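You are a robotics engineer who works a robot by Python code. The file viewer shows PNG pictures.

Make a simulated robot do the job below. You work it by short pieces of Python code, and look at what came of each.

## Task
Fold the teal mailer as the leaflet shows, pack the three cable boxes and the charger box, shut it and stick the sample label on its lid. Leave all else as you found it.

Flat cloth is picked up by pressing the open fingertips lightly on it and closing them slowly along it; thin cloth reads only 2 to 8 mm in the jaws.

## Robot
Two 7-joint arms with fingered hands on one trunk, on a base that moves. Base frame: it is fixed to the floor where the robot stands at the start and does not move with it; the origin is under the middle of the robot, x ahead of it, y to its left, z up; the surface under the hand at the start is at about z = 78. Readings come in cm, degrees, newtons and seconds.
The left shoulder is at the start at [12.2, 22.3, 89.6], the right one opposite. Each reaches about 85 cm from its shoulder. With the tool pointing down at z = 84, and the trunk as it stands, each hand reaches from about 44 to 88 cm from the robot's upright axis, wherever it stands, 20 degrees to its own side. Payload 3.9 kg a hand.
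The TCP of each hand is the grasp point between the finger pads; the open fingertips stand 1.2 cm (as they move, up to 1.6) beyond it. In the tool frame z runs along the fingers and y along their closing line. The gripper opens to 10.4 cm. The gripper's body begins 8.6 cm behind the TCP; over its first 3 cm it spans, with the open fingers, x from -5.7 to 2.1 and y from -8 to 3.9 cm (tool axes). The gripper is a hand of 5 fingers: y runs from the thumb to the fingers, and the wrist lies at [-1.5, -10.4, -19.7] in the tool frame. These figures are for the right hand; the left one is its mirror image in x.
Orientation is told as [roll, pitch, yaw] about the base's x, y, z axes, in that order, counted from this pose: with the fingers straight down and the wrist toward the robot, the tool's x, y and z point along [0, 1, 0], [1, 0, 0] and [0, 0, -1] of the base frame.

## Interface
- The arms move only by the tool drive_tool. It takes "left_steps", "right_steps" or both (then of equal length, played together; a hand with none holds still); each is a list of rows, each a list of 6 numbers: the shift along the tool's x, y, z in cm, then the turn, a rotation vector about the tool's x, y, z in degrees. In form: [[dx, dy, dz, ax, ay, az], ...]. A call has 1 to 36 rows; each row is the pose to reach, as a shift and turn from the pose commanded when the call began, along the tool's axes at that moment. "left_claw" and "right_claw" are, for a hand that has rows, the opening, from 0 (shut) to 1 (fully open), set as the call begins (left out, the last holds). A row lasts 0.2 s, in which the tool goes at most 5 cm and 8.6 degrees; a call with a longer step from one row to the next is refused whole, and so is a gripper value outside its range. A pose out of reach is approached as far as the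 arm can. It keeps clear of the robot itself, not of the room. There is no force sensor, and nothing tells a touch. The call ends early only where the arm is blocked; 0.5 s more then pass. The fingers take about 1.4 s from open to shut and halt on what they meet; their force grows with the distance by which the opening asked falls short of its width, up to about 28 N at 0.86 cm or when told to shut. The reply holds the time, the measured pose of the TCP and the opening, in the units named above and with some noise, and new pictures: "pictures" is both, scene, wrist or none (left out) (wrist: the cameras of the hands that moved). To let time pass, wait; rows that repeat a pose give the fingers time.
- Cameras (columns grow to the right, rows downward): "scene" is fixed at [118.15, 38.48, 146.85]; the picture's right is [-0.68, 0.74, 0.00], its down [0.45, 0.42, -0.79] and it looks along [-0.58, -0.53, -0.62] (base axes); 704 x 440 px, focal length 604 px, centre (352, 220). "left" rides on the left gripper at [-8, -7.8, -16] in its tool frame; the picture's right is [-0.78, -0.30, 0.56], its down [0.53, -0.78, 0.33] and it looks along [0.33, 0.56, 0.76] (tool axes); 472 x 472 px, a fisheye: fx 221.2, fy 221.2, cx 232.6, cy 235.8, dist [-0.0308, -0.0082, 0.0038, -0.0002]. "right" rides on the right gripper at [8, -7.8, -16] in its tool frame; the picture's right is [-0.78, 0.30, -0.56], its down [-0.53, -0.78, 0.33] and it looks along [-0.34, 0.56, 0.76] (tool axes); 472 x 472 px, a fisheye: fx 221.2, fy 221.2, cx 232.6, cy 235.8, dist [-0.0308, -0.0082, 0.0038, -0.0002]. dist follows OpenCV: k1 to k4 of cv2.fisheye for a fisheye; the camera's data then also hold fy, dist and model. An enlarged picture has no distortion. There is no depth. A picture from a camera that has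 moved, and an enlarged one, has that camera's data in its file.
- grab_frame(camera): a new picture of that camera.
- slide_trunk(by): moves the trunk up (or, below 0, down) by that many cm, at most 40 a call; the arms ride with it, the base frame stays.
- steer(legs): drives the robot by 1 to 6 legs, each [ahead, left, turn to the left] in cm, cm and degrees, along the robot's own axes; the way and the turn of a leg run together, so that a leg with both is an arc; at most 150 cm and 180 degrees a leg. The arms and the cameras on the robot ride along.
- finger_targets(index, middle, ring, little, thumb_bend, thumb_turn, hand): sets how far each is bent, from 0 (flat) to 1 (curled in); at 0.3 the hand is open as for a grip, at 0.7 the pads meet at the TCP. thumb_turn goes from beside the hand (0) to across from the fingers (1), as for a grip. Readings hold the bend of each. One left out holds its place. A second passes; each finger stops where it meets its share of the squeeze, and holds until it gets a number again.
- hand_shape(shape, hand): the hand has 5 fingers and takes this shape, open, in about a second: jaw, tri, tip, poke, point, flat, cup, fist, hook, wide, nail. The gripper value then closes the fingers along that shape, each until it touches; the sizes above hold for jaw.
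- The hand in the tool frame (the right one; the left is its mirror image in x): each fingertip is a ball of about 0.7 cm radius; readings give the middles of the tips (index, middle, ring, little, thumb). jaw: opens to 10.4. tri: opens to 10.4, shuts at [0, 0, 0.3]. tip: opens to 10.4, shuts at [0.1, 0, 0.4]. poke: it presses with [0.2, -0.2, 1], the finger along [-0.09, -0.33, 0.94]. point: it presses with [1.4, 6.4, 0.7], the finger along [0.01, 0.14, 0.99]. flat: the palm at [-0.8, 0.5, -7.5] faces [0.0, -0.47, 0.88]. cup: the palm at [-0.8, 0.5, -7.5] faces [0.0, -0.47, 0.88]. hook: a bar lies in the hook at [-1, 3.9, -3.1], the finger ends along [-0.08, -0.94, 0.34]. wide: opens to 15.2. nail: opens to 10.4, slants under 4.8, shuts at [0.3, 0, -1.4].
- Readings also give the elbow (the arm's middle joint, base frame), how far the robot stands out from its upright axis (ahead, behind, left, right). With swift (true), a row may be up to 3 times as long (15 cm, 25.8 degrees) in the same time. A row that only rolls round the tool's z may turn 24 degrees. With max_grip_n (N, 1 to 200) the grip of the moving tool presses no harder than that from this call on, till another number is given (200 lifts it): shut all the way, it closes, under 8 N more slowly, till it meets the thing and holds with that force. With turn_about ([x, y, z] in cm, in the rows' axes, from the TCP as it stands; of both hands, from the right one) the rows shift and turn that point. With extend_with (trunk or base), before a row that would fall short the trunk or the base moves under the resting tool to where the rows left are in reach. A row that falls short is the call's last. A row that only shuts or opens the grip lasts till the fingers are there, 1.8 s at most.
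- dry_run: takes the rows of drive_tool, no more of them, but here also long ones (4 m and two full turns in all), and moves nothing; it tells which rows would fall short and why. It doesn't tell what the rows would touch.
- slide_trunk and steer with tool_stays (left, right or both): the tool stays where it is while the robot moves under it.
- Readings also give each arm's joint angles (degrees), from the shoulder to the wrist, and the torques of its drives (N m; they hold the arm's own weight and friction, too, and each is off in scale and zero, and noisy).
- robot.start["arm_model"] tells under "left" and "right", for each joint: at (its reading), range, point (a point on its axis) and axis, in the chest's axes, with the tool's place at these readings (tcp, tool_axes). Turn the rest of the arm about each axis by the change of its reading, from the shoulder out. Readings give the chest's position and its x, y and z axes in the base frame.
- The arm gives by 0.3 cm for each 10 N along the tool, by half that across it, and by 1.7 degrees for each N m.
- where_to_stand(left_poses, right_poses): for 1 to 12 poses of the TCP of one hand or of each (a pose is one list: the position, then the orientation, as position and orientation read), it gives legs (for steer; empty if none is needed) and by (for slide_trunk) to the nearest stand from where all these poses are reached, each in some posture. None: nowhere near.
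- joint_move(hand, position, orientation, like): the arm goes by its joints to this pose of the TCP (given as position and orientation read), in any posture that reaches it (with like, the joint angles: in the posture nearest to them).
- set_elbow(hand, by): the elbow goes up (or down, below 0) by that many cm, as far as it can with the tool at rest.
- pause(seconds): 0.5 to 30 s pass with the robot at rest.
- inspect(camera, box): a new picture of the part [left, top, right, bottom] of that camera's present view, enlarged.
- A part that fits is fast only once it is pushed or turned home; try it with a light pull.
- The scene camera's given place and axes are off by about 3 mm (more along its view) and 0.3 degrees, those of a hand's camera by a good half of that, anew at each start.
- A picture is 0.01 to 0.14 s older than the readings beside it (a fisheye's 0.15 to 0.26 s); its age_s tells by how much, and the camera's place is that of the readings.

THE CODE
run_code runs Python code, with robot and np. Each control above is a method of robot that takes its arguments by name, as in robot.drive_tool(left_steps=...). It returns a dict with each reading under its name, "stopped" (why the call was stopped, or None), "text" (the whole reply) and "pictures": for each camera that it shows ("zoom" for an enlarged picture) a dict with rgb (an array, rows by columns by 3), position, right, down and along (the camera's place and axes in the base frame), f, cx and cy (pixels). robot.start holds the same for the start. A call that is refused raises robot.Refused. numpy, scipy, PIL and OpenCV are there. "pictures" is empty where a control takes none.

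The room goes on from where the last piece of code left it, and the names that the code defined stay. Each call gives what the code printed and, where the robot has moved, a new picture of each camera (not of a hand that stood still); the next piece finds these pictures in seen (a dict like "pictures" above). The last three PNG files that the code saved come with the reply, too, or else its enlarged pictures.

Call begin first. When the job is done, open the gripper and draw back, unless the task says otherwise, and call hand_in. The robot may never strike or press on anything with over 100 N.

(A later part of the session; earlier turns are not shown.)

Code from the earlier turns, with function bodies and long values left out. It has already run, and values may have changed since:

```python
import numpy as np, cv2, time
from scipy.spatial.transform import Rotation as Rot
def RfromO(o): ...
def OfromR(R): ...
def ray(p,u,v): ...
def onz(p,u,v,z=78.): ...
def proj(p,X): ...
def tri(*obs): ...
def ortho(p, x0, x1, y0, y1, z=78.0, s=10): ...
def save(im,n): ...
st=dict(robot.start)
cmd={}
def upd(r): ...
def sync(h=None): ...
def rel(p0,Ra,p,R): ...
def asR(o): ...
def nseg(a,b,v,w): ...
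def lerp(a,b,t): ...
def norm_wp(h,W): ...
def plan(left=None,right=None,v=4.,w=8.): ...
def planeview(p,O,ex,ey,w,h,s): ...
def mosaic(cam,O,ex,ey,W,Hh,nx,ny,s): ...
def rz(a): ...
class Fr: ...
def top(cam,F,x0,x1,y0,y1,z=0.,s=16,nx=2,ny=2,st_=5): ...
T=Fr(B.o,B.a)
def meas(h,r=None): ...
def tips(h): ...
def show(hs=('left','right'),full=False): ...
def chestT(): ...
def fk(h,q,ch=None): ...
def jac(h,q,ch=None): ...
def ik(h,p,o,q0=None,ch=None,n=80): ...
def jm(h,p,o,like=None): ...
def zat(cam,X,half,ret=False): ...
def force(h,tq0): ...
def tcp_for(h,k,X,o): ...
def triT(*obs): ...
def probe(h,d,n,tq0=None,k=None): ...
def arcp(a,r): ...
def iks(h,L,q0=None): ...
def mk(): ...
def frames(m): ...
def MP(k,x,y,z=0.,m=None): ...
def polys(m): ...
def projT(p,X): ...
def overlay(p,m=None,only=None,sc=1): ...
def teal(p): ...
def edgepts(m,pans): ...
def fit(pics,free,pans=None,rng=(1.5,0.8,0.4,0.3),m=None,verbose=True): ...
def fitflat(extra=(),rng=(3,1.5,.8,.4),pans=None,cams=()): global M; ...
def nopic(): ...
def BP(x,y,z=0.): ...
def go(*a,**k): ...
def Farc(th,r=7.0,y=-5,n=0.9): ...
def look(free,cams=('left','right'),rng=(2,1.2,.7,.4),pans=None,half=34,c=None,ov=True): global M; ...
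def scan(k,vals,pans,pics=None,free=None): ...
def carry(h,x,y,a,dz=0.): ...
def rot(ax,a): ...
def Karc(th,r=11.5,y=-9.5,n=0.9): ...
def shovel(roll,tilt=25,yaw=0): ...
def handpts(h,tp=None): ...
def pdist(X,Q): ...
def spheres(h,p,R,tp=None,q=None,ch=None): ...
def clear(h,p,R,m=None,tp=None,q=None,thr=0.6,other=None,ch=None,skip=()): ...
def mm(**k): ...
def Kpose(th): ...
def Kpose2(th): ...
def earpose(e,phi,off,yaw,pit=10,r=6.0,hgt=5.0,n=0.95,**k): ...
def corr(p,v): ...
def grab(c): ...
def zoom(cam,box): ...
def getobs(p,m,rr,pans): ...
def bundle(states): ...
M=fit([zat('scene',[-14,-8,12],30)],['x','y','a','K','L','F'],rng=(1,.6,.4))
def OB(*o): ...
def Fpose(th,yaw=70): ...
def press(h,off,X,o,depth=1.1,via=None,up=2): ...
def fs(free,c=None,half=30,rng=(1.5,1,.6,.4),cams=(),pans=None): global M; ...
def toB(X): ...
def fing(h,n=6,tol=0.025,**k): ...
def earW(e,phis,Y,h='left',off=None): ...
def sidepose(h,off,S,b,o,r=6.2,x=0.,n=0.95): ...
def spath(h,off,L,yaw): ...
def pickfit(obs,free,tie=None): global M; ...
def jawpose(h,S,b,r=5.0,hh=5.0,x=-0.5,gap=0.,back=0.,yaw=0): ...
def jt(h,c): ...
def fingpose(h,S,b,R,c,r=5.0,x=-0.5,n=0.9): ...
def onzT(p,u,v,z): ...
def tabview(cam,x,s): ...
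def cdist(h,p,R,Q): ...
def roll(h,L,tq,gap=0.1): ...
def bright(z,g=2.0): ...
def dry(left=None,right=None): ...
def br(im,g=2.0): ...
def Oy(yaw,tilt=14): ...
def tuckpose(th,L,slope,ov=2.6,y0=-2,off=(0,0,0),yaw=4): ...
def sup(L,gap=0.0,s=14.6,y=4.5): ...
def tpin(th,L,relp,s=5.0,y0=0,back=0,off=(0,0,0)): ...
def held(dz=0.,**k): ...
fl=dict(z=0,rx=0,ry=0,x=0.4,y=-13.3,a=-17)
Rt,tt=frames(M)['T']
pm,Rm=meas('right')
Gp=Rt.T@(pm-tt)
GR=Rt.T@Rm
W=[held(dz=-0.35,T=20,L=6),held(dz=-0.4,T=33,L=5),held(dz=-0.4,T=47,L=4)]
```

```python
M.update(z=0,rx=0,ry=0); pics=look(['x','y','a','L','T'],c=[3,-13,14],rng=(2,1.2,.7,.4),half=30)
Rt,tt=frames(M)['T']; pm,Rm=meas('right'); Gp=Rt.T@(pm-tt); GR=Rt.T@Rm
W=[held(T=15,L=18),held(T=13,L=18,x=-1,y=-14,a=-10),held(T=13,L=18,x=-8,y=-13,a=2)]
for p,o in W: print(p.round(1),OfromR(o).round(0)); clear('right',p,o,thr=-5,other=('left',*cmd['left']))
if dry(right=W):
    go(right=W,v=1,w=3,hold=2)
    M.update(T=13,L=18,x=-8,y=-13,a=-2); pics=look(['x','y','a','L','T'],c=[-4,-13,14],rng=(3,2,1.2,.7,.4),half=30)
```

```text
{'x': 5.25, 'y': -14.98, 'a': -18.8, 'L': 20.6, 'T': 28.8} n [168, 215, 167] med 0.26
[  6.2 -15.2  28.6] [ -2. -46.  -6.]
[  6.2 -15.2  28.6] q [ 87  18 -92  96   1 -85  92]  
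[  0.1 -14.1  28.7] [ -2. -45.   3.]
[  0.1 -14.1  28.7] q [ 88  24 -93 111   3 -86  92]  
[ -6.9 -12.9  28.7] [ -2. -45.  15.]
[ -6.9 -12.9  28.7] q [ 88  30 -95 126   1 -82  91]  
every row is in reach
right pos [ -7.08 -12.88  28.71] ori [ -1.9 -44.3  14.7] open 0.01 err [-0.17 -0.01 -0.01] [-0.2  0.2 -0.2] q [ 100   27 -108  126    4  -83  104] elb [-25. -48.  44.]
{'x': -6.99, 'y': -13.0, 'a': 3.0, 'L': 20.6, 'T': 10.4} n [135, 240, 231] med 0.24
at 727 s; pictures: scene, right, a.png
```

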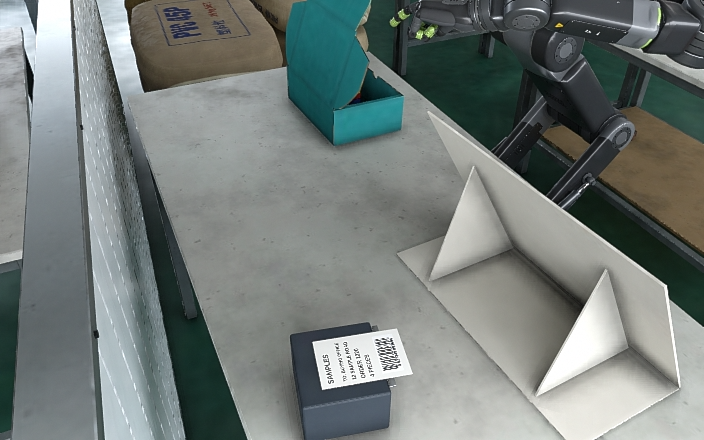

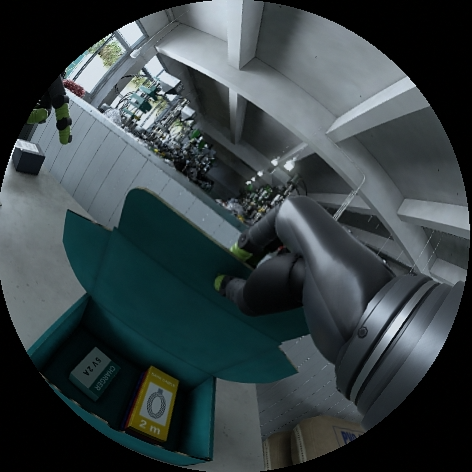

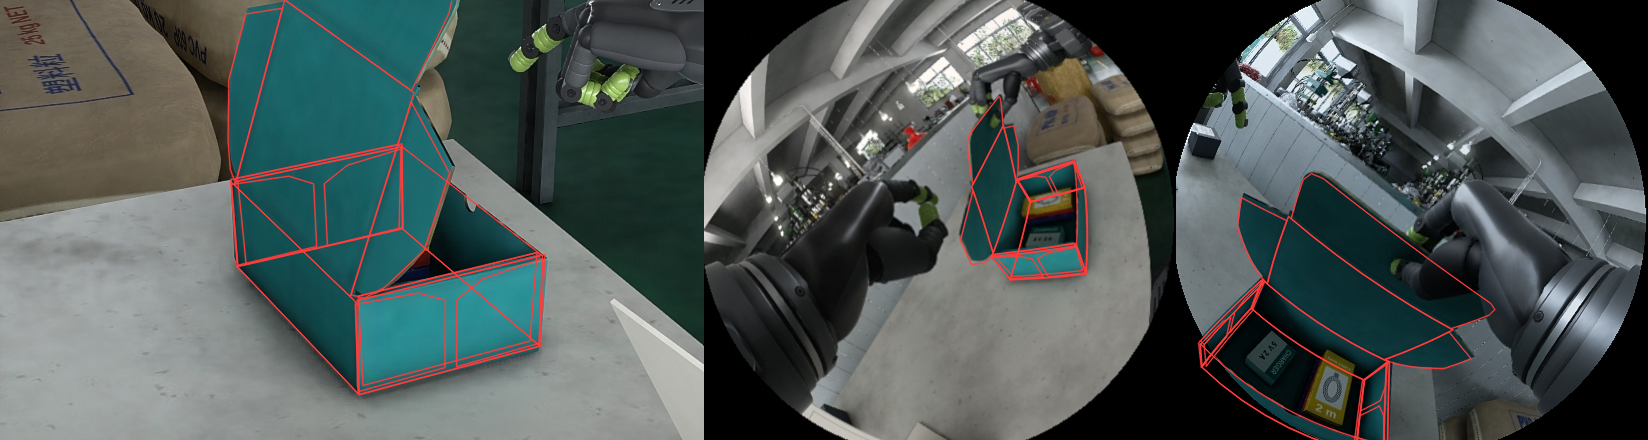

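```python
upd(robot.hand_shape(shape='jaw',hand='left'))
o=OB(0,0,-90)
W=[(BP(-7,22,20),OB(0,-10,-75)),(BP(-5,12.3,13),o),(BP(-5,12.3,6.9),o)]
for p,o_ in W: clear('left',p,o_,thr=1.5,tp=jt('left',0.3),other=('right',*cmd['right']))
for th in (45,70): clear('right',*held(T=th,L=5),m=mm(T=th,L=5),thr=1.5,other=('left',W[-1][0],asR(o)),skip=('T',))
if dry(left=W):
    go(left=W[:2],v=3,lc=0.3); go(left=W[2:],v=2,hold=1)
    go(left=W[2:],lc=0,hold=4,max_grip_n=14); print(st['left_fingertips'])
```

```text
[-15.1   8.6  20. ] q [ 50  63 -42 110 103 -66 -37]  
[-12.6  -1.   13. ] q [ 60  42 -59  98  91 -72 -40]  
[-12.6  -1.    6.9] q [ 54  40 -60  95  88 -68 -46]  eFL:thT+1.1 | SL:thT+0.9 | sL:litT+1.2 | iL:ringT+1.2,midT+1.2,litT+1.2
[ -3.7 -12.7  28.3] q [ 73  30 -94 118 -32 -75  92]  
[ -4.8 -12.8  26.3] q [ 59  28 -95 104 -73 -77 104]  
every row is in reach
left pos [-12.64  -0.79  12.95] ori [ -0.1  -0.2 -87. ] open 3.28 err [-0.02  0.18 -0.05] [-0.2  0.1  0. ] q [ 57  41 -54  99  89 -75 -40] elb [-33.  30.  26.]
left pos [-12.65  -0.95   6.84] ori [ -0.1  -0.2 -86.9] open 3.28 err [-0.03  0.03 -0.06] [-0.2  0.1  0.1] q [ 52  40 -57  95  87 -69 -46] elb [-35.  30.  24.]
left pos [-12.67  -0.96   6.84] ori [ -0.1   0.  -87.3] open 0.39 err [-0.05  0.02 -0.06] [-0.   0.1 -0.3] q [ 52  40 -57  95  87 -70 -46] elb [-35.  30.  24.]
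[[-0.51, 0.58, 0.46], [1.11, 0.66, 0.47], [2.8, 0.76, -0.05], [4.32, 0.67, -1.26], [0.01, -1.33, 0.3]]
at 735 s; pictures: scene, left
```

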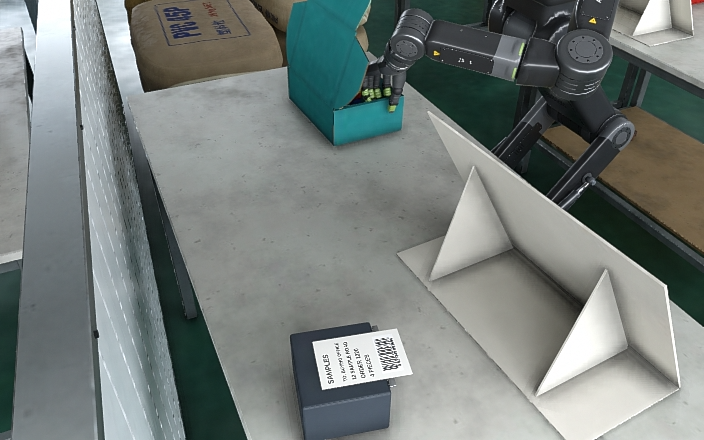

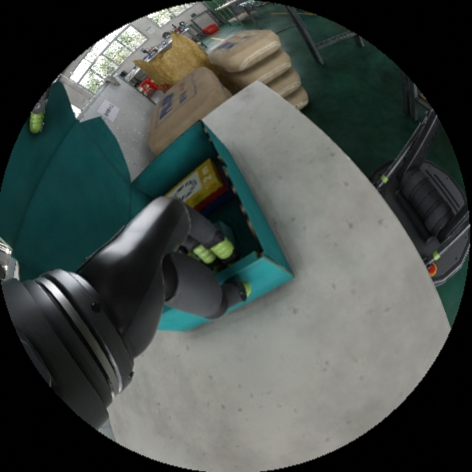

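```python
pics=fs(['x','y','a','L','T'],c=[-4,-13,14],cams=('right',))
Rt,tt=frames(M)['T']; pm,Rm=meas('right'); Gp=Rt.T@(pm-tt); GR=Rt.T@Rm
seq=[(12,10),(20,0),(40,-4),(60,-6),(78,-8),(94,-8)]
W=[held(dz=-0.1,T=a_,L=b_) for a_,b_ in seq]
for (p,o),(a_,b_) in zip(W,seq): clear('right',p,o,m=mm(T=a_,L=b_),thr=2,other=('left',*cmd['left']),skip=('T',))
ok=dry(right=W)
```

```text
{'x': -7.15, 'y': -13.01, 'a': 2.8, 'L': 20.2, 'T': 8.8} n [126, 192] med 0.14
[ -3.5 -12.8  29.4] q [ 92  30 -92 118  14 -75  88]  
[ -0.5 -12.6  29.7] q [ 93  28 -92 111  19 -69  86]  
[ -0.7 -12.6  28.9] q [ 83  29 -92 114  -9 -72  90]  
[ -1.3 -12.7  27.6] q [ 70  29 -93 111 -41 -73  96]  
[ -1.4 -12.7  26.2] q [ 62  26 -94 100 -68 -74 106]  
[ -1.6 -12.7  24.7] q [ 57  21 -95  84 -89 -81 117]  F:wrist-0.3,cam+1.3 | OTHER cam-idx 3.0
every row is in reach
at 735 s; pictures: scene, 1267_zoom.png
```

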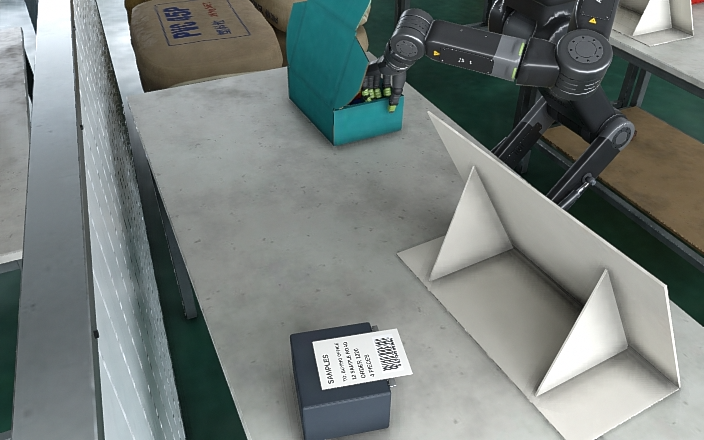

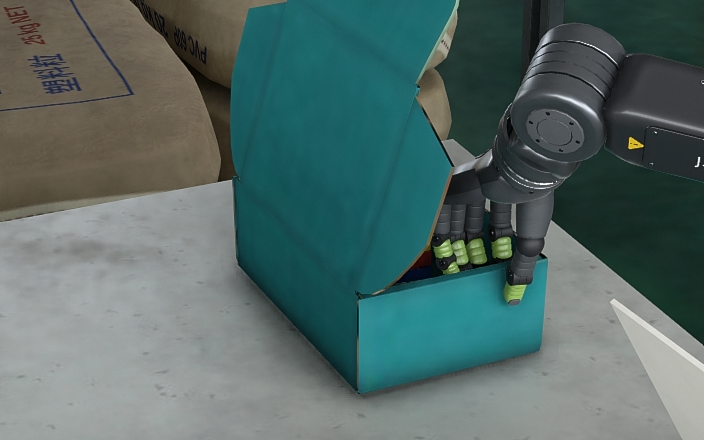

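```python
go(right=W[:3],v=0.8,w=4,hold=1)
M.update(T=38,L=-4); pics=look(['x','y','a','L','T'],c=[-4,-13,18],rng=(3,2,1.2,.7,.4),half=30)
if abs(M['x']+7.15)<1 and abs(M['a']-2.8)<4:
    go(right=W[3:5],v=0.8,w=4,hold=1)
    M.update(T=76,L=-8); pics=look(['x','y','a','L','T'],c=[-4,-13,18],rng=(3,2,1.2,.7,.4),half=30)
```

```text
right pos [ -0.72 -12.44  29.11] ori [ -4.4 -50.8  17. ] open 0.01 err [-0.04  0.2   0.19] [-0.3  0.3  0.4] q [  97   26 -109  114   -5  -74  104] elb [-25. -48.  43.]
{'x': -6.92, 'y': -12.83, 'a': 3.5, 'L': -1.7, 'T': 36.0} n [137, 157, 132] med 0.2
right pos [ -1.46 -12.53  26.39] ori [-57.1 -80.3  66.9] open 0.01 err [-0.09  0.14  0.22] [-0.2  0.2  0.1] q [  84   20 -122  101  -51  -94  116] elb [-24. -44.  35.]
{'x': -6.95, 'y': -12.63, 'a': 3.5, 'L': -6.1, 'T': 77.1} n [149, 185, 88] med 0.25
at 741 s; pictures: scene, right, a.png
```

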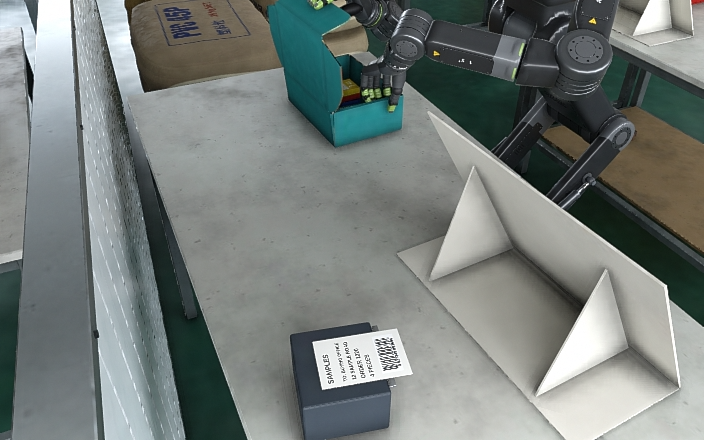

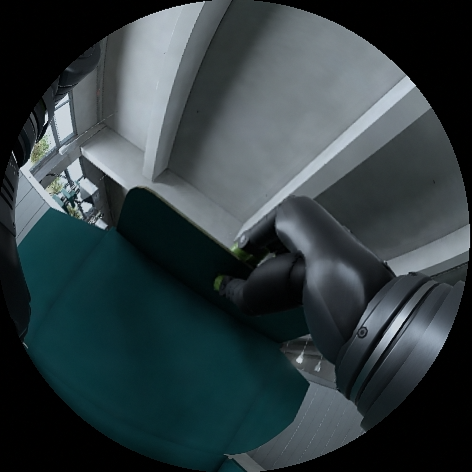

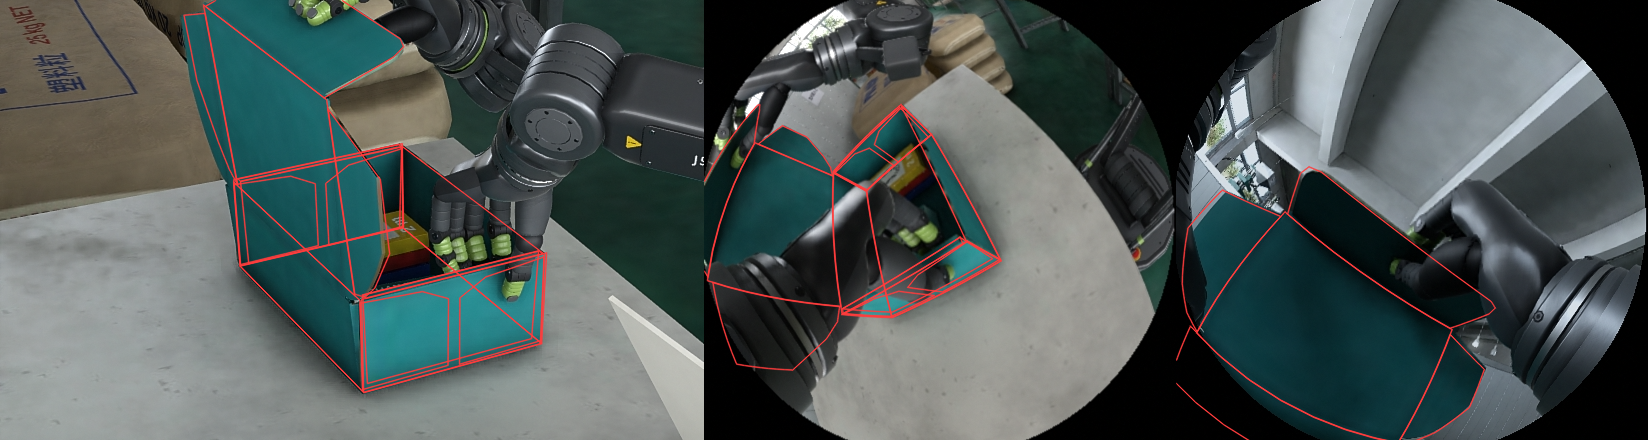

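```python
fing('right',thumb_bend=0.35); print(st['right_fingertips'])
k=np.array(st['right_fingertips'][1]); pm,Rm=meas('right'); X=pm+Rm@k
Rt,tt=frames(M)['T']; loc=Rt.T@(X-tt); print('mid tip in tuck frame',loc.round(2))
R2=rz(M['a'])@rot('y',8)@rz(-M['a'])@cmd['right'][1]
W=[(MP('T',*loc,m=mm(T=a_,L=b_))-R_@k,R_) for a_,b_,R_ in((88,-3,cmd['right'][1]),(103,0,R2))]
print(OfromR(R2).round(0),(R2[:,2]).round(2),cmd['right'][1][:,2].round(2))
for (p,o),(a_,b_) in zip(W,((88,-3),(103,0))): clear('right',p,o,m=mm(T=a_,L=b_),thr=2,other=('left',*cmd['left']))
if dry(right=W):
    go(right=W,v=0.6,w=3,hold=2)
    M.update(T=100,L=0); pics=look(['x','y','a','K','L','T'],c=[-4,-13,18],rng=(3,2,1.2,.7,.4),half=30)
```

```text
right [0.69, 0.71, 0.71, 0.72, 0.34, 1.0] [[0.76, 0.46, 0.55], [-1.03, 0.35, 0.22], [-2.75, 0.21, 0.03], [-4.31, 0.11, -1.32], [-0.5, -5.11, 0.29]]
[[0.76, 0.46, 0.55], [-1.03, 0.35, 0.22], [-2.75, 0.21, 0.03], [-4.31, 0.11, -1.32], [-0.5, -5.11, 0.29]]
mid tip in tuck frame [37.94 -1.31 -0.28]
[-28. -75.  39.] [ 0.96  0.16 -0.22] [ 0.98  0.16 -0.09]
[ -2.5 -12.7  25. ] q [ 58  26 -92 100 -71 -74 105]  T:idxT-0.8,midT-0.6,ringT-0.5
[ -3.4 -12.8  23.6] q [ 59  28 -92 106 -62 -73 100]  T:idxT-0.8,midT-0.6,ringT-0.5
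every row is in reach
right pos [ -3.86 -12.66  24.25] ori [-30.  -75.6  40.3] open 4.59 err [-0.44  0.13  0.64] [-0.1 -0.5  0.1] q [  80   22 -118  107  -49  -91  111] elb [-25. -46.  33.]
{'x': -7.16, 'y': -12.55, 'a': 3.4, 'K': 84.9, 'L': 20.0, 'T': 102.8} n [122, 176, 72] med 0.24
at 745 s; pictures: scene, right, a.png
```

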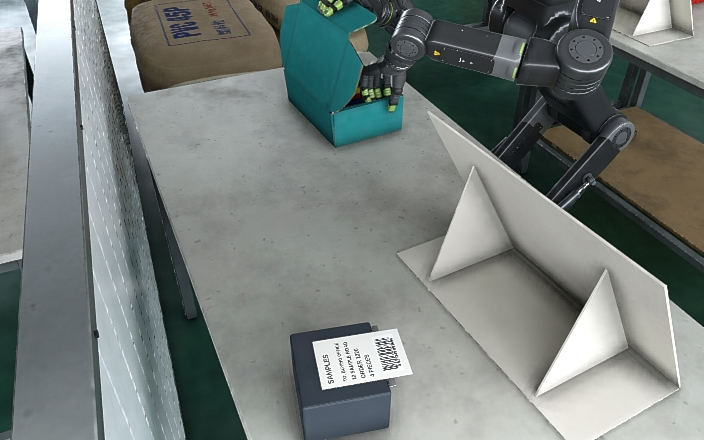

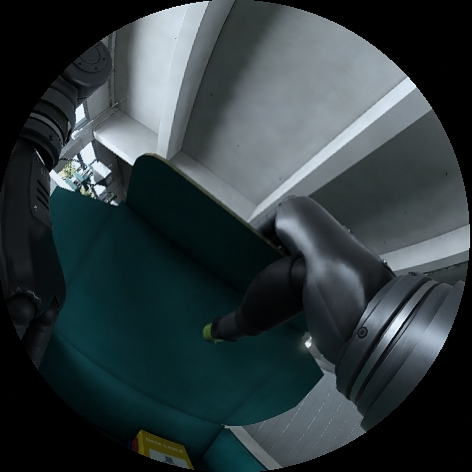

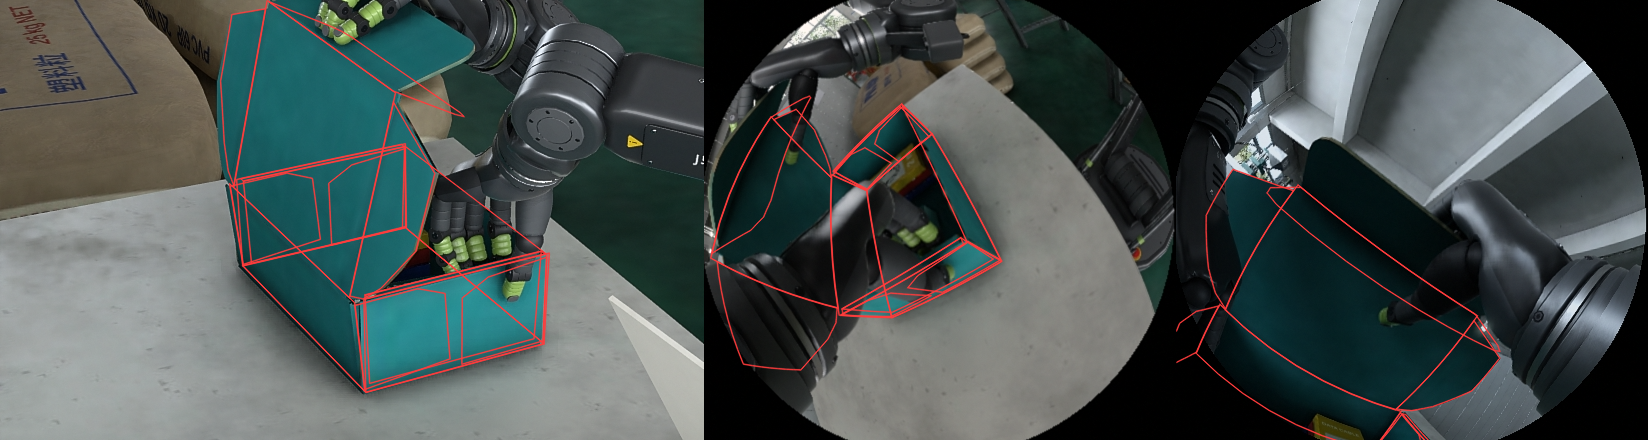

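```python
pR,RR=cmd['right']
W=[(pR+[0,0,2],RR),(pR+[-1.5,0,5],RR),(pR+[-8,-1.5,8],rot('y',10)@RR)]
if dry(right=W):
    go(right=W,v=1.2,hold=2)
    M.update(T=50,L=15,K=85); pics=look(['x','y','a','K','L','T'],c=[-4,-13,18],rng=(4,3,2,1.2,.7,.4),half=30)
```

```text
every row is in reach
right pos [-11.53 -14.21  31.5 ] ori [-12.8 -66.5  24.3] open 4.13 err [-0.11  0.07 -0.11] [-0.1  0.1  0.4] q [  89   29 -111  134  -30  -98   97] elb [-26. -49.  38.]
{'x': -6.94, 'y': -13.1, 'a': 4.3, 'K': 85.7, 'L': 10.6, 'T': 44.9} n [125, 189, 130] med 0.19
at 747 s; pictures: scene, right, a.png
```

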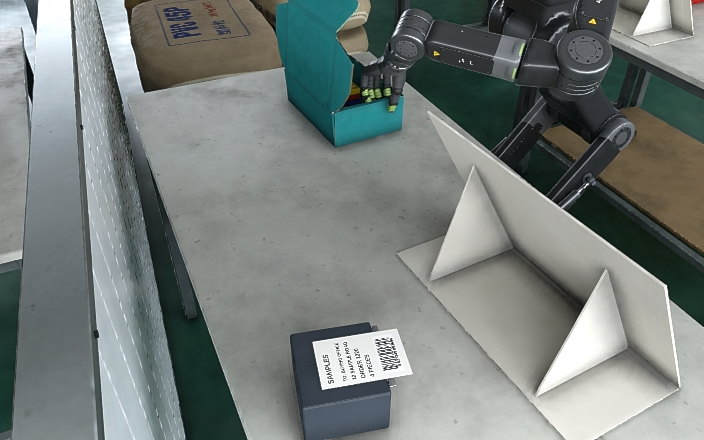

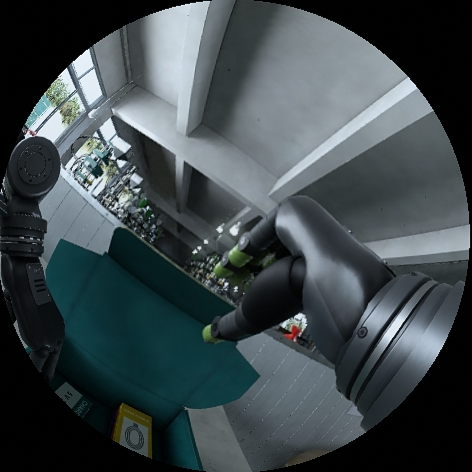

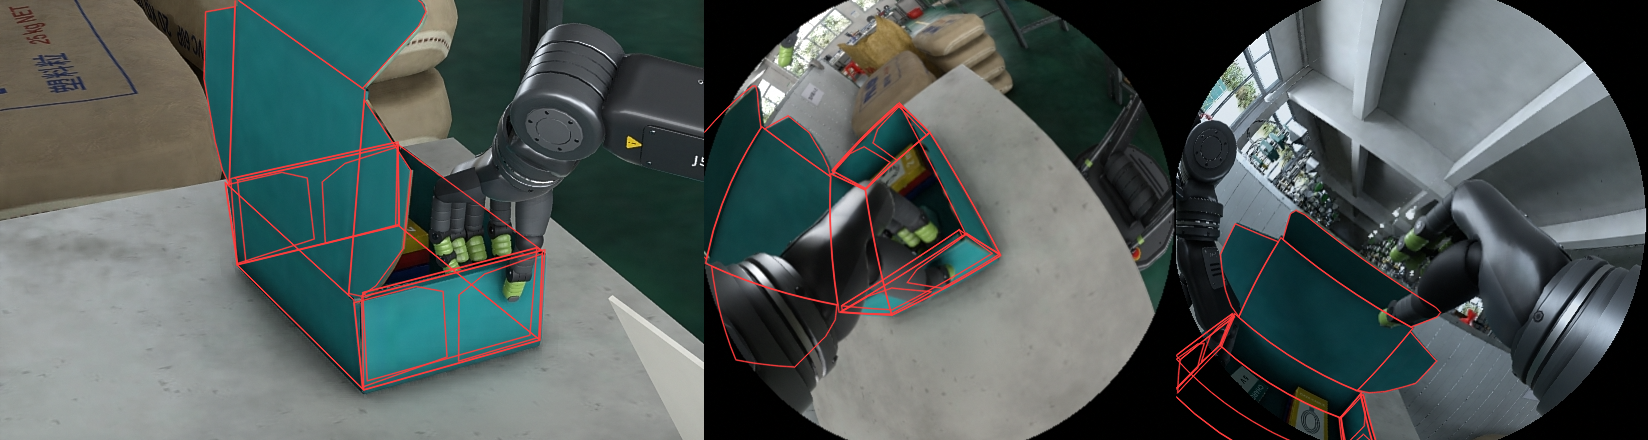

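```python
def tpin2(th,L,pitch,s=6.2,y0=0,back=0,off=(0,0,0),yaw=0):
    m=mm(T=th,L=L); R=asR(OB(0,pitch,yaw)); X=MP('T',33.1+s,y0,0,m)
    return (X-R[:,2]*(0.35+back)+np.array(off,float),R)
e0=M['K']+M['L']+M['T']-90; print(e0)
W=[tpin2(M['T'],M['L'],-e0,back=5),tpin2(M['T'],M['L'],-e0)]
seq=[(60,9,-62),(80,8,-72),(92,7,-76),(103,7,-79)]
W2=[tpin2(*s_) for s_ in seq]
for p,o in W: clear('right',p,o,thr=1,tp=jt('right',0.35),other=('left',*cmd['left']))
for (p,o),s_ in zip(W2,seq): clear('right',p,o,m=mm(T=s_[0],L=s_[1]),thr=2,tp=jt('right',0.0),other=('left',*cmd['left']))
if dry(right=W+W2):
    go(right=W[:1],v=2,rc=0.35,hold=3); go(right=W[1:],v=1.5,hold=1)
    go(right=W[1:],rc=0,hold=5,max_grip_n=14); print(st['right_fingertips'])
    go(right=W2[:2],v=0.7,w=4,hold=2)
    M.update(T=78,L=8); pics=look(['x','y','a','K','L','T'],c=[-4,-13,18],rng=(3,2,1.2,.7,.4),half=30)
```

```text
51.18625891548493
[ -8.6 -13.2  31.9] q [ 77  24 -84 128 -10 -99  82]  
[ -4.7 -12.9  28.8] q [ 74  24 -86 120 -14 -91  85]  
[ -5.1 -13.   27.5] q [ 63  24 -85 118 -35 -87  85]  T:thT-0.2,idxT-0.2,midT-0.2
[ -5.4 -13.   25.5] q [ 55  24 -86 113 -54 -82  90]  T:thT-0.3,idxT-0.2,midT-0.2
[ -5.1 -13.   24.3] q [ 52  23 -86 109 -62 -81  94]  T:thT-0.3,idxT-0.2,midT-0.2
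[ -4.9 -12.9  23.1] q [ 50  23 -87 105 -67 -80  98]  T:thT-0.3,idxT-0.3,midT-0.3
every row is in reach
right pos [ -8.64 -13.18  31.88] ori [ -0.1 -51.1   4.3] open 3.48 err [-0.04  0.04 -0.04] [-0.1  0.1 -0.1] q [  88   23  -96  128   -4 -101   94] elb [-24. -46.  38.]
right pos [ -4.89 -12.98  28.82] ori [  0.  -51.    4.3] open 3.56 err [-0.17 -0.05  0.04] [-0.   0.2  0. ] q [ 87  24 -99 121  -7 -94  97] elb [-24. -46.  37.]
right pos [ -4.89 -12.96  28.8 ] ori [ -0.4 -51.1   4.8] open 0.01 err [-0.18 -0.03  0.02] [-0.3  0.1  0.2] q [ 88  24 -99 121  -7 -93  97] elb [-24. -46.  37.]
[[0.58, 0.53, 0.42], [-1.08, 0.56, 0.3], [-2.78, 0.49, 0.03], [-4.29, 0.4, -1.15], [0.06, -0.85, 0.32]]
right pos [ -5.48 -12.86  25.8 ] ori [ -1.  -72.3   5.5] open 0.01 err [-0.11  0.12  0.27] [-0.3 -0.3  0.3] q [  79   20 -112  113  -40 -100  106] elb [-25. -44.  32.]
{'x': -6.75, 'y': -12.52, 'a': 4.3, 'K': 88.1, 'L': 5.4, 'T': 78.3} n [158, 180, 107] med 0.23
at 754 s; pictures: scene, right, a.png
```

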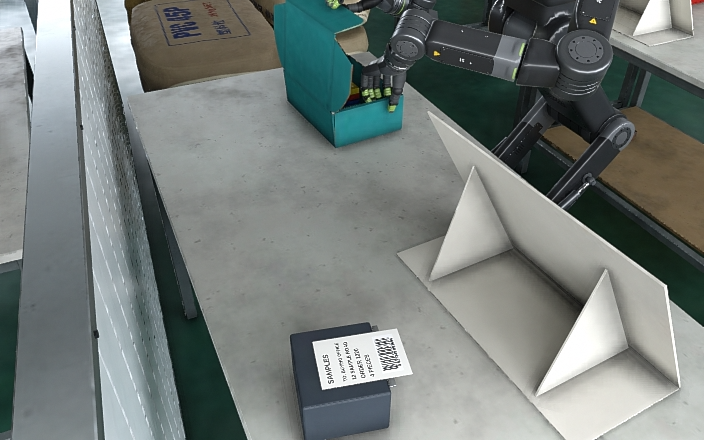

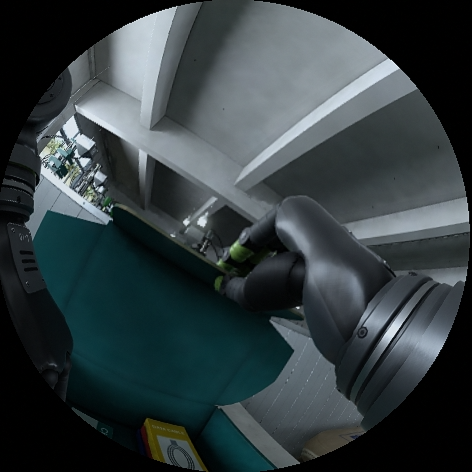

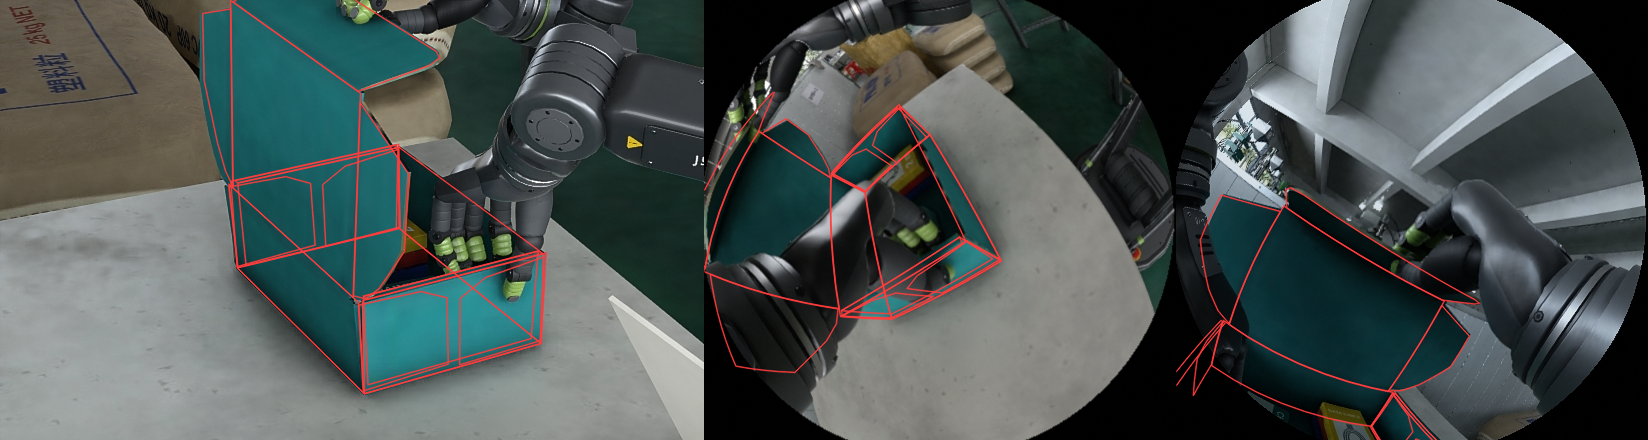

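```python
W2=[tpin2(92,6,-78),tpin2(104,6,-82)]
for p,o in W2: clear('right',p,o,m=mm(T=100,L=6),thr=4,skip=('T',),other=('left',*cmd['left']))
if dry(right=W2):
    go(right=W2,v=0.6,w=3,hold=2)
    M.update(T=101,L=6); pics=look(['x','y','a','K','L','T'],c=[-4,-13,18],rng=(3,2,1.2,.7,.4),half=30)
```

```text
[ -5.7 -12.4  24.2] q [ 51  22 -86 107 -65 -81  95]  
[ -5.4 -12.4  22.9] q [ 49  22 -86 102 -72 -80 100]  
every row is in reach
right pos [ -5.65 -12.51  23.06] ori [ -1.  -82.6   5.6] open 0.01 err [-0.25 -0.09  0.19] [-0.1 -0.6  0.3] q [  69   19 -111  103  -58 -100  109] elb [-26. -43.  27.]
{'x': -5.87, 'y': -11.89, 'a': 8.7, 'K': 90.4, 'L': 6.3, 'T': 98.2} n [146, 177, 81] med 0.23
at 756 s; pictures: scene, right, a.png
```

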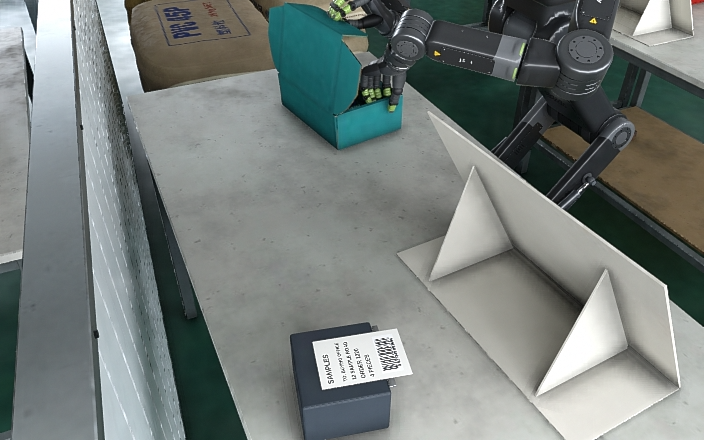

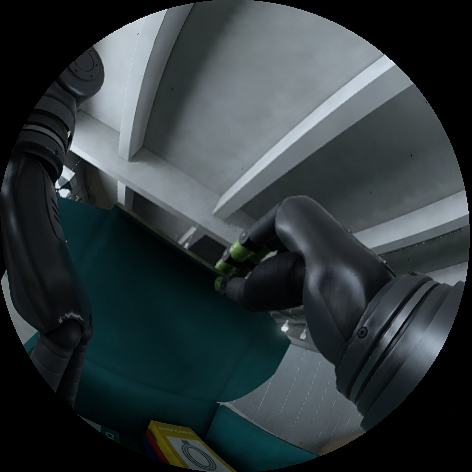

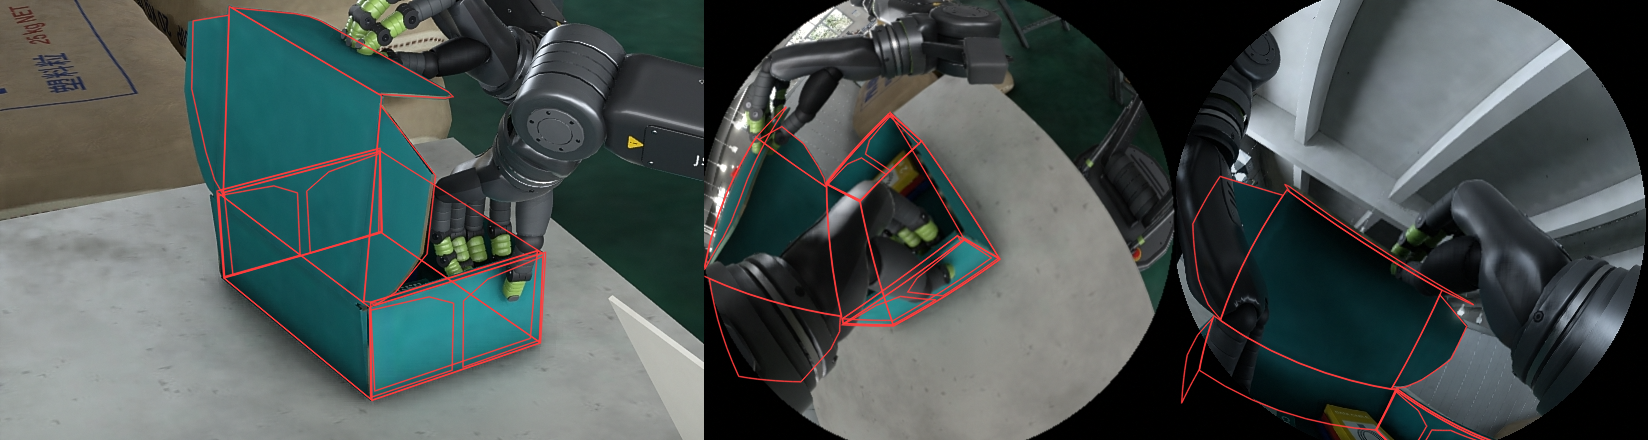

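```python
W2=[tpin2(85,6,-76,yaw=-3),tpin2(68,7,-68,yaw=-3)]
go(right=W2,v=0.8,w=4,hold=1)
go(right=W2[-1:],rc=0.4,hold=4)
go(right=[tpin2(68,7,-68,yaw=-3,back=5),((-20,-25,29),[0,-35,15])],v=2.5)
M.update(T=66,L=12,K=86); pics=look(['x','y','a','K','L','T','wL','wR'],c=[-4,-13,18],rng=(3,2,1.2,.7,.4),half=30)
```

```text
right pos [ -5.75 -11.93  26.25] ori [ -0.9 -67.9   6.6] open 0.01 err [ 0.08 -0.07 -0.12] [-0.3  0.1  0. ] q [  73   22 -102  116  -39  -94   98] elb [-26. -45.  30.]
right pos [ -5.88 -11.73  26.16] ori [ -0.2 -67.9   6.3] open 4.0 err [-0.05  0.14 -0.21] [-0.1  0.1  0.4] q [  73   22 -102  116  -39  -94   98] elb [-26. -45.  30.]
!! STOP/SHORT None ['right hand out of reach, approached as far as the arm can: row 6 (row 6: joint 4 at its end (1 is at the shoulder); short by 1.9 cm and 4.0 degrees)', "right joints allow a turn about the tool's z of: [70.0, 0.0]"]
right pos [-14.77 -18.    28.65] ori [ -1.  -53.   10.8] open 4.0 err [ 5.23  7.   -0.35] [  3.3 -17.7  -4.9] q [ 73  36 -93 144 -21 -97  86] elb [-29. -53.  31.]
Traceback (most recent call last):
  File "code174", line 4, in <module>
    go(right=[tpin2(68,7,-68,yaw=-3,back=5),((-20,-25,29),[0,-35,15])],v=2.5)
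    ~~^^^^^^^^^^^^^^^^^^^^^^^^^^^^^^^^^^^^^^^^^^^^^^^^^^^^^^^^^^^^^^^^^^^^^^^
  File "code42", line 7, in go
    with contextlib.redirect_stdout(f): r=src_go(*a,**k)
                                          ~~~~~~^^^^^^^^
  File "code41", line 21, in go
    nopic(); raise RuntimeError('short')
             ^^^^^^^^^^^^^^^^^^^^^^^^^^^
RuntimeError: short
at 762 s; pictures: scene, right
```

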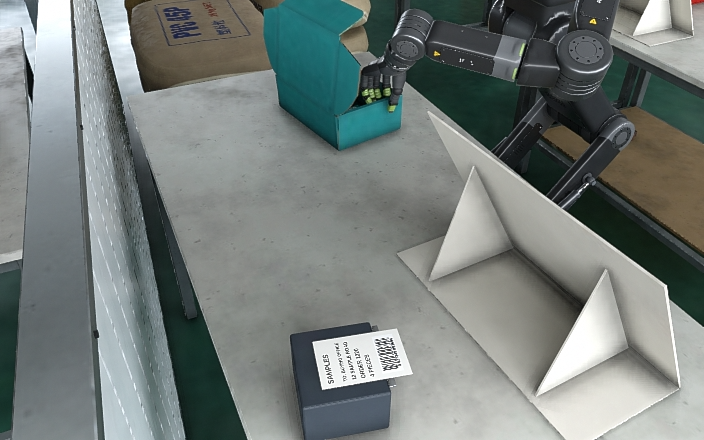

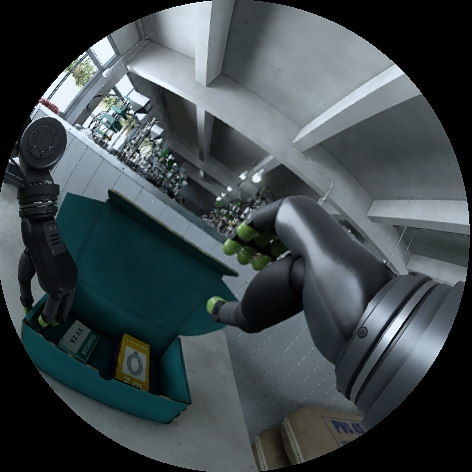

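```python
W=[((-13,-24,27),[0,-30,25]),((-14,-34,21),[0,-10,45])]
M.update(T=66,L=12,K=86)
for p,o in W: clear('right',p,o,thr=2)
if dry(right=W):
    go(right=W,v=2.5)
    pics=look(['x','y','a','K','L','T','wL','wR'],c=[-4,-13,18],rng=(3,2,1.2,.7,.4),half=30)
```

```text
[-13 -24  27] q [ 81  61 -81 139  27 -58  70]  
[-14 -34  21] q [ 91  74 -91 122  85 -41   4]  
right hand would fall short: row 1, 2 (row 1: joint 4 at its end (1 is at the shoulder); short by 6.3 cm and 27.0 degrees; another posture of the arm reaches the last pose; with extend_with the robot looks for a place from which the rows are in reach)
at 762 s; pictures: scene
```

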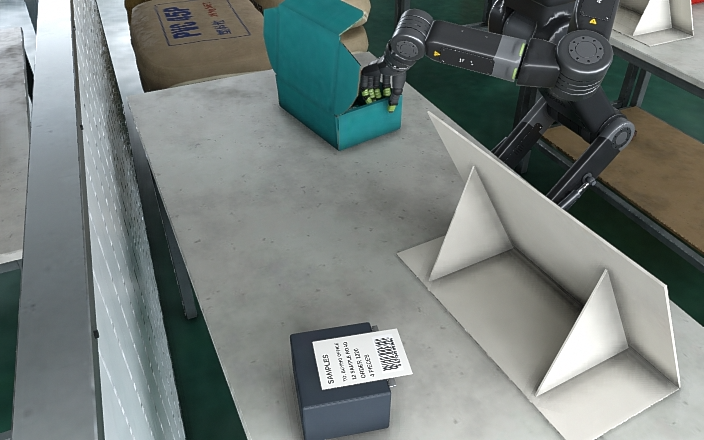

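```python
p0,R0_=cmd['right']
W=[(p0+[0.5,0,0],[0,-35,11]),((-14,-21,27),[0,-10,20]),((-14,-34,21),[0,0,50])]
for p,o in W: clear('right',p,o,thr=2,other=('left',*cmd['left']))
if dry(right=W):
    go(right=W,v=2.5)
    pics=look(['x','y','a','K','L','T','wL','wR'],c=[-4,-13,18],rng=(3,2,1.2,.7,.4),half=30)
```

```text
[-14.3 -18.   28.7] q [ 78  37 -80 141  12 -95  82]  
[-14 -21  27] q [ 91  45 -78 130  54 -78  66]  
[-14 -34  21] q [ 93  68 -90 116  92 -54  -2]  
every row is in reach
right pos [-13.98 -34.18  20.99] ori [-0.2 -0.1 50.1] open 4.02 err [ 0.02 -0.18 -0.01] [-0.1 -0.2  0.1] q [ 78  68 -72 117  88 -60  -1] elb [-41. -64.  37.]
{'x': -5.43, 'y': -12.77, 'a': 12.2, 'K': 84.1, 'L': 12.4, 'T': 64.3, 'wL': -0.6, 'wR': 7.9} n [117, 187, 203] med 0.21
at 765 s; pictures: scene, right, a.png
```

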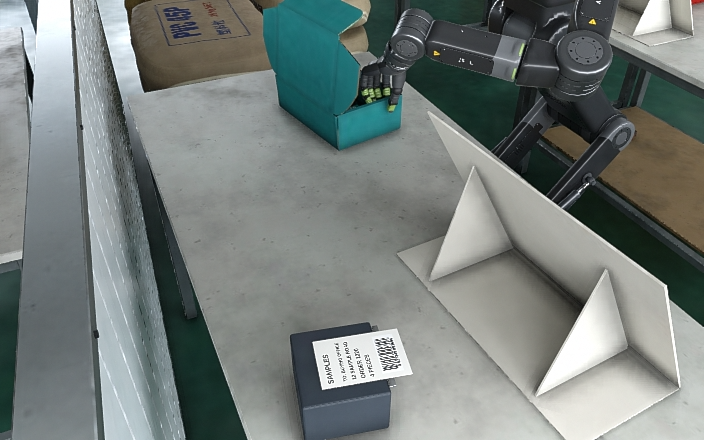

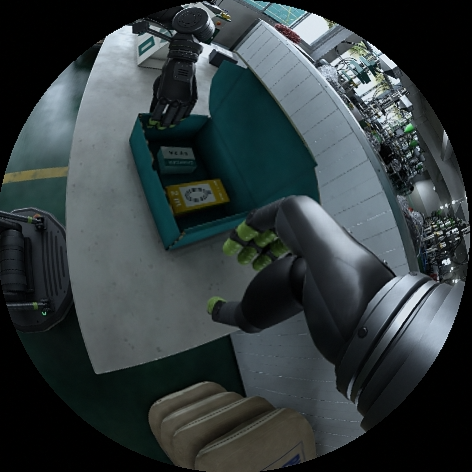

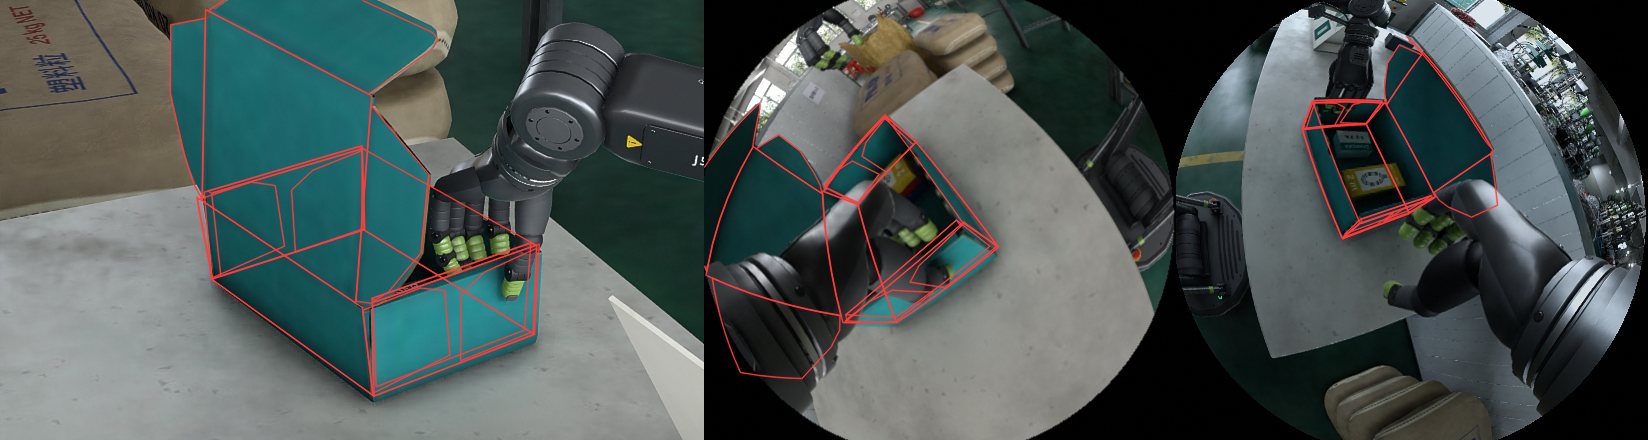

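```python
z1=zat('scene',BP(3,12,5),11); z2=zat('right',BP(0,-10,6),14); z3=zat('right',BP(0,10,5),13)
save(np.hstack([z1['rgb'],br(z2['rgb'])[16:456],br(z3['rgb'])[16:456]]),'a.png')
```

```text
at 765 s; pictures: a.png
```

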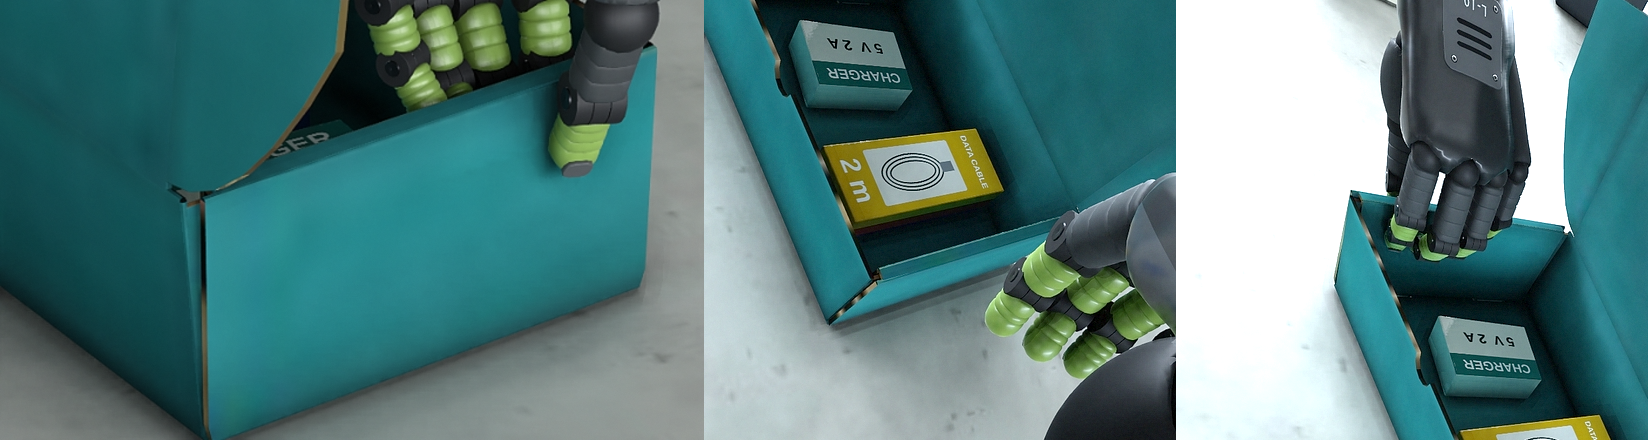

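```python
print('left pinch in box frame',toB(meas('left')[0]).round(2))
M.update(x=-5.55,y=-12.3,a=11.0)
print(toB(meas('left')[0]).round(2))
o=OB(0,0,82)
W=[(BP(-6.5,-14,16),o),(BP(-5,-12.4,12),o),(BP(-5,-12.4,7.0),o)]
for p,o_ in W: clear('right',p,o_,thr=1.5,tp=jt('right',0.34),other=('left',*cmd['left']))
if dry(right=W):
    go(right=W[:2],v=3,rc=0.34,hold=1)
    save(br(top('right',Fr([M['x'],M['y'],0],M['a']),-12,10,-18,-4,z=8.7,s=30)),'b.png')
```

```text
left pinch in box frame [-4.6  13.24  6.72]
[-4.84 12.65  6.72]
[ -9.3 -27.3  16. ] q [ 74  43 -69  87 106 -74 -54]  
[ -8.1 -25.4  12. ] q [ 70  39 -70  83 103 -71 -57]  
[ -8.1 -25.4   7. ] q [ 66  38 -71  80 101 -68 -61]  eFR:ringT+1.3,thT+1.4 | SR:thT+1.2,litT+1.3,ringT+1.5 | sR:litT+0.7 | iR:litT+0.7,ringT+0.9,midT+1.1
every row is in reach
right pos [ -8.09 -25.68  12.01] ori [ 0.1  0.2 93.1] open 3.53 err [ 0.   -0.26  0.01] [-0.2  0.1  0.1] q [ 72  40 -74  84 105 -69 -57] elb [-30. -54.  32.]
at 767 s; pictures: scene, right, b.png
```

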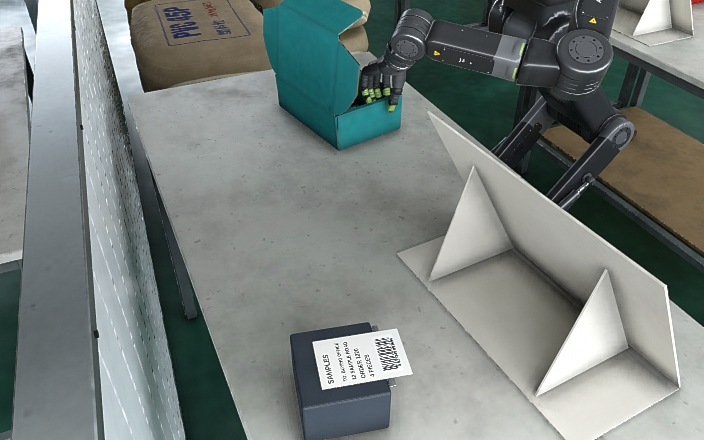

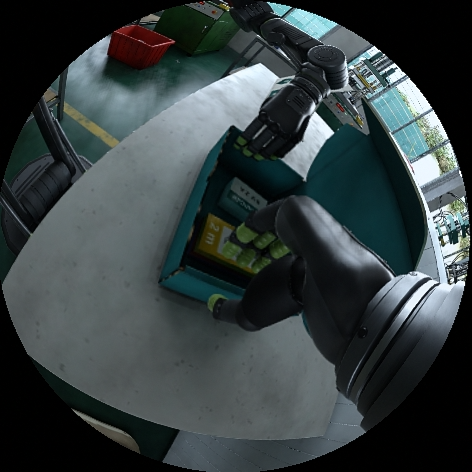

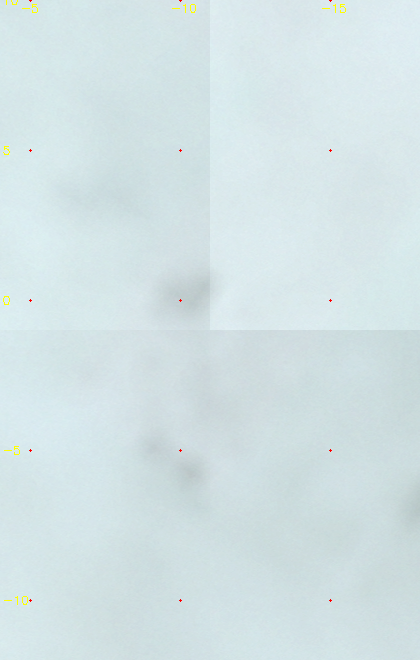

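```python
def BF(): return Fr(T.P([M['x'],M['y'],0]),np.degrees(np.arctan2(T.R[1,0],T.R[0,0]))+M['a'])
save(br(top('right',BF(),-12,10,-18,-4,z=8.7,s=30)),'b.png')
```

```text
at 767 s; pictures: b.png
```

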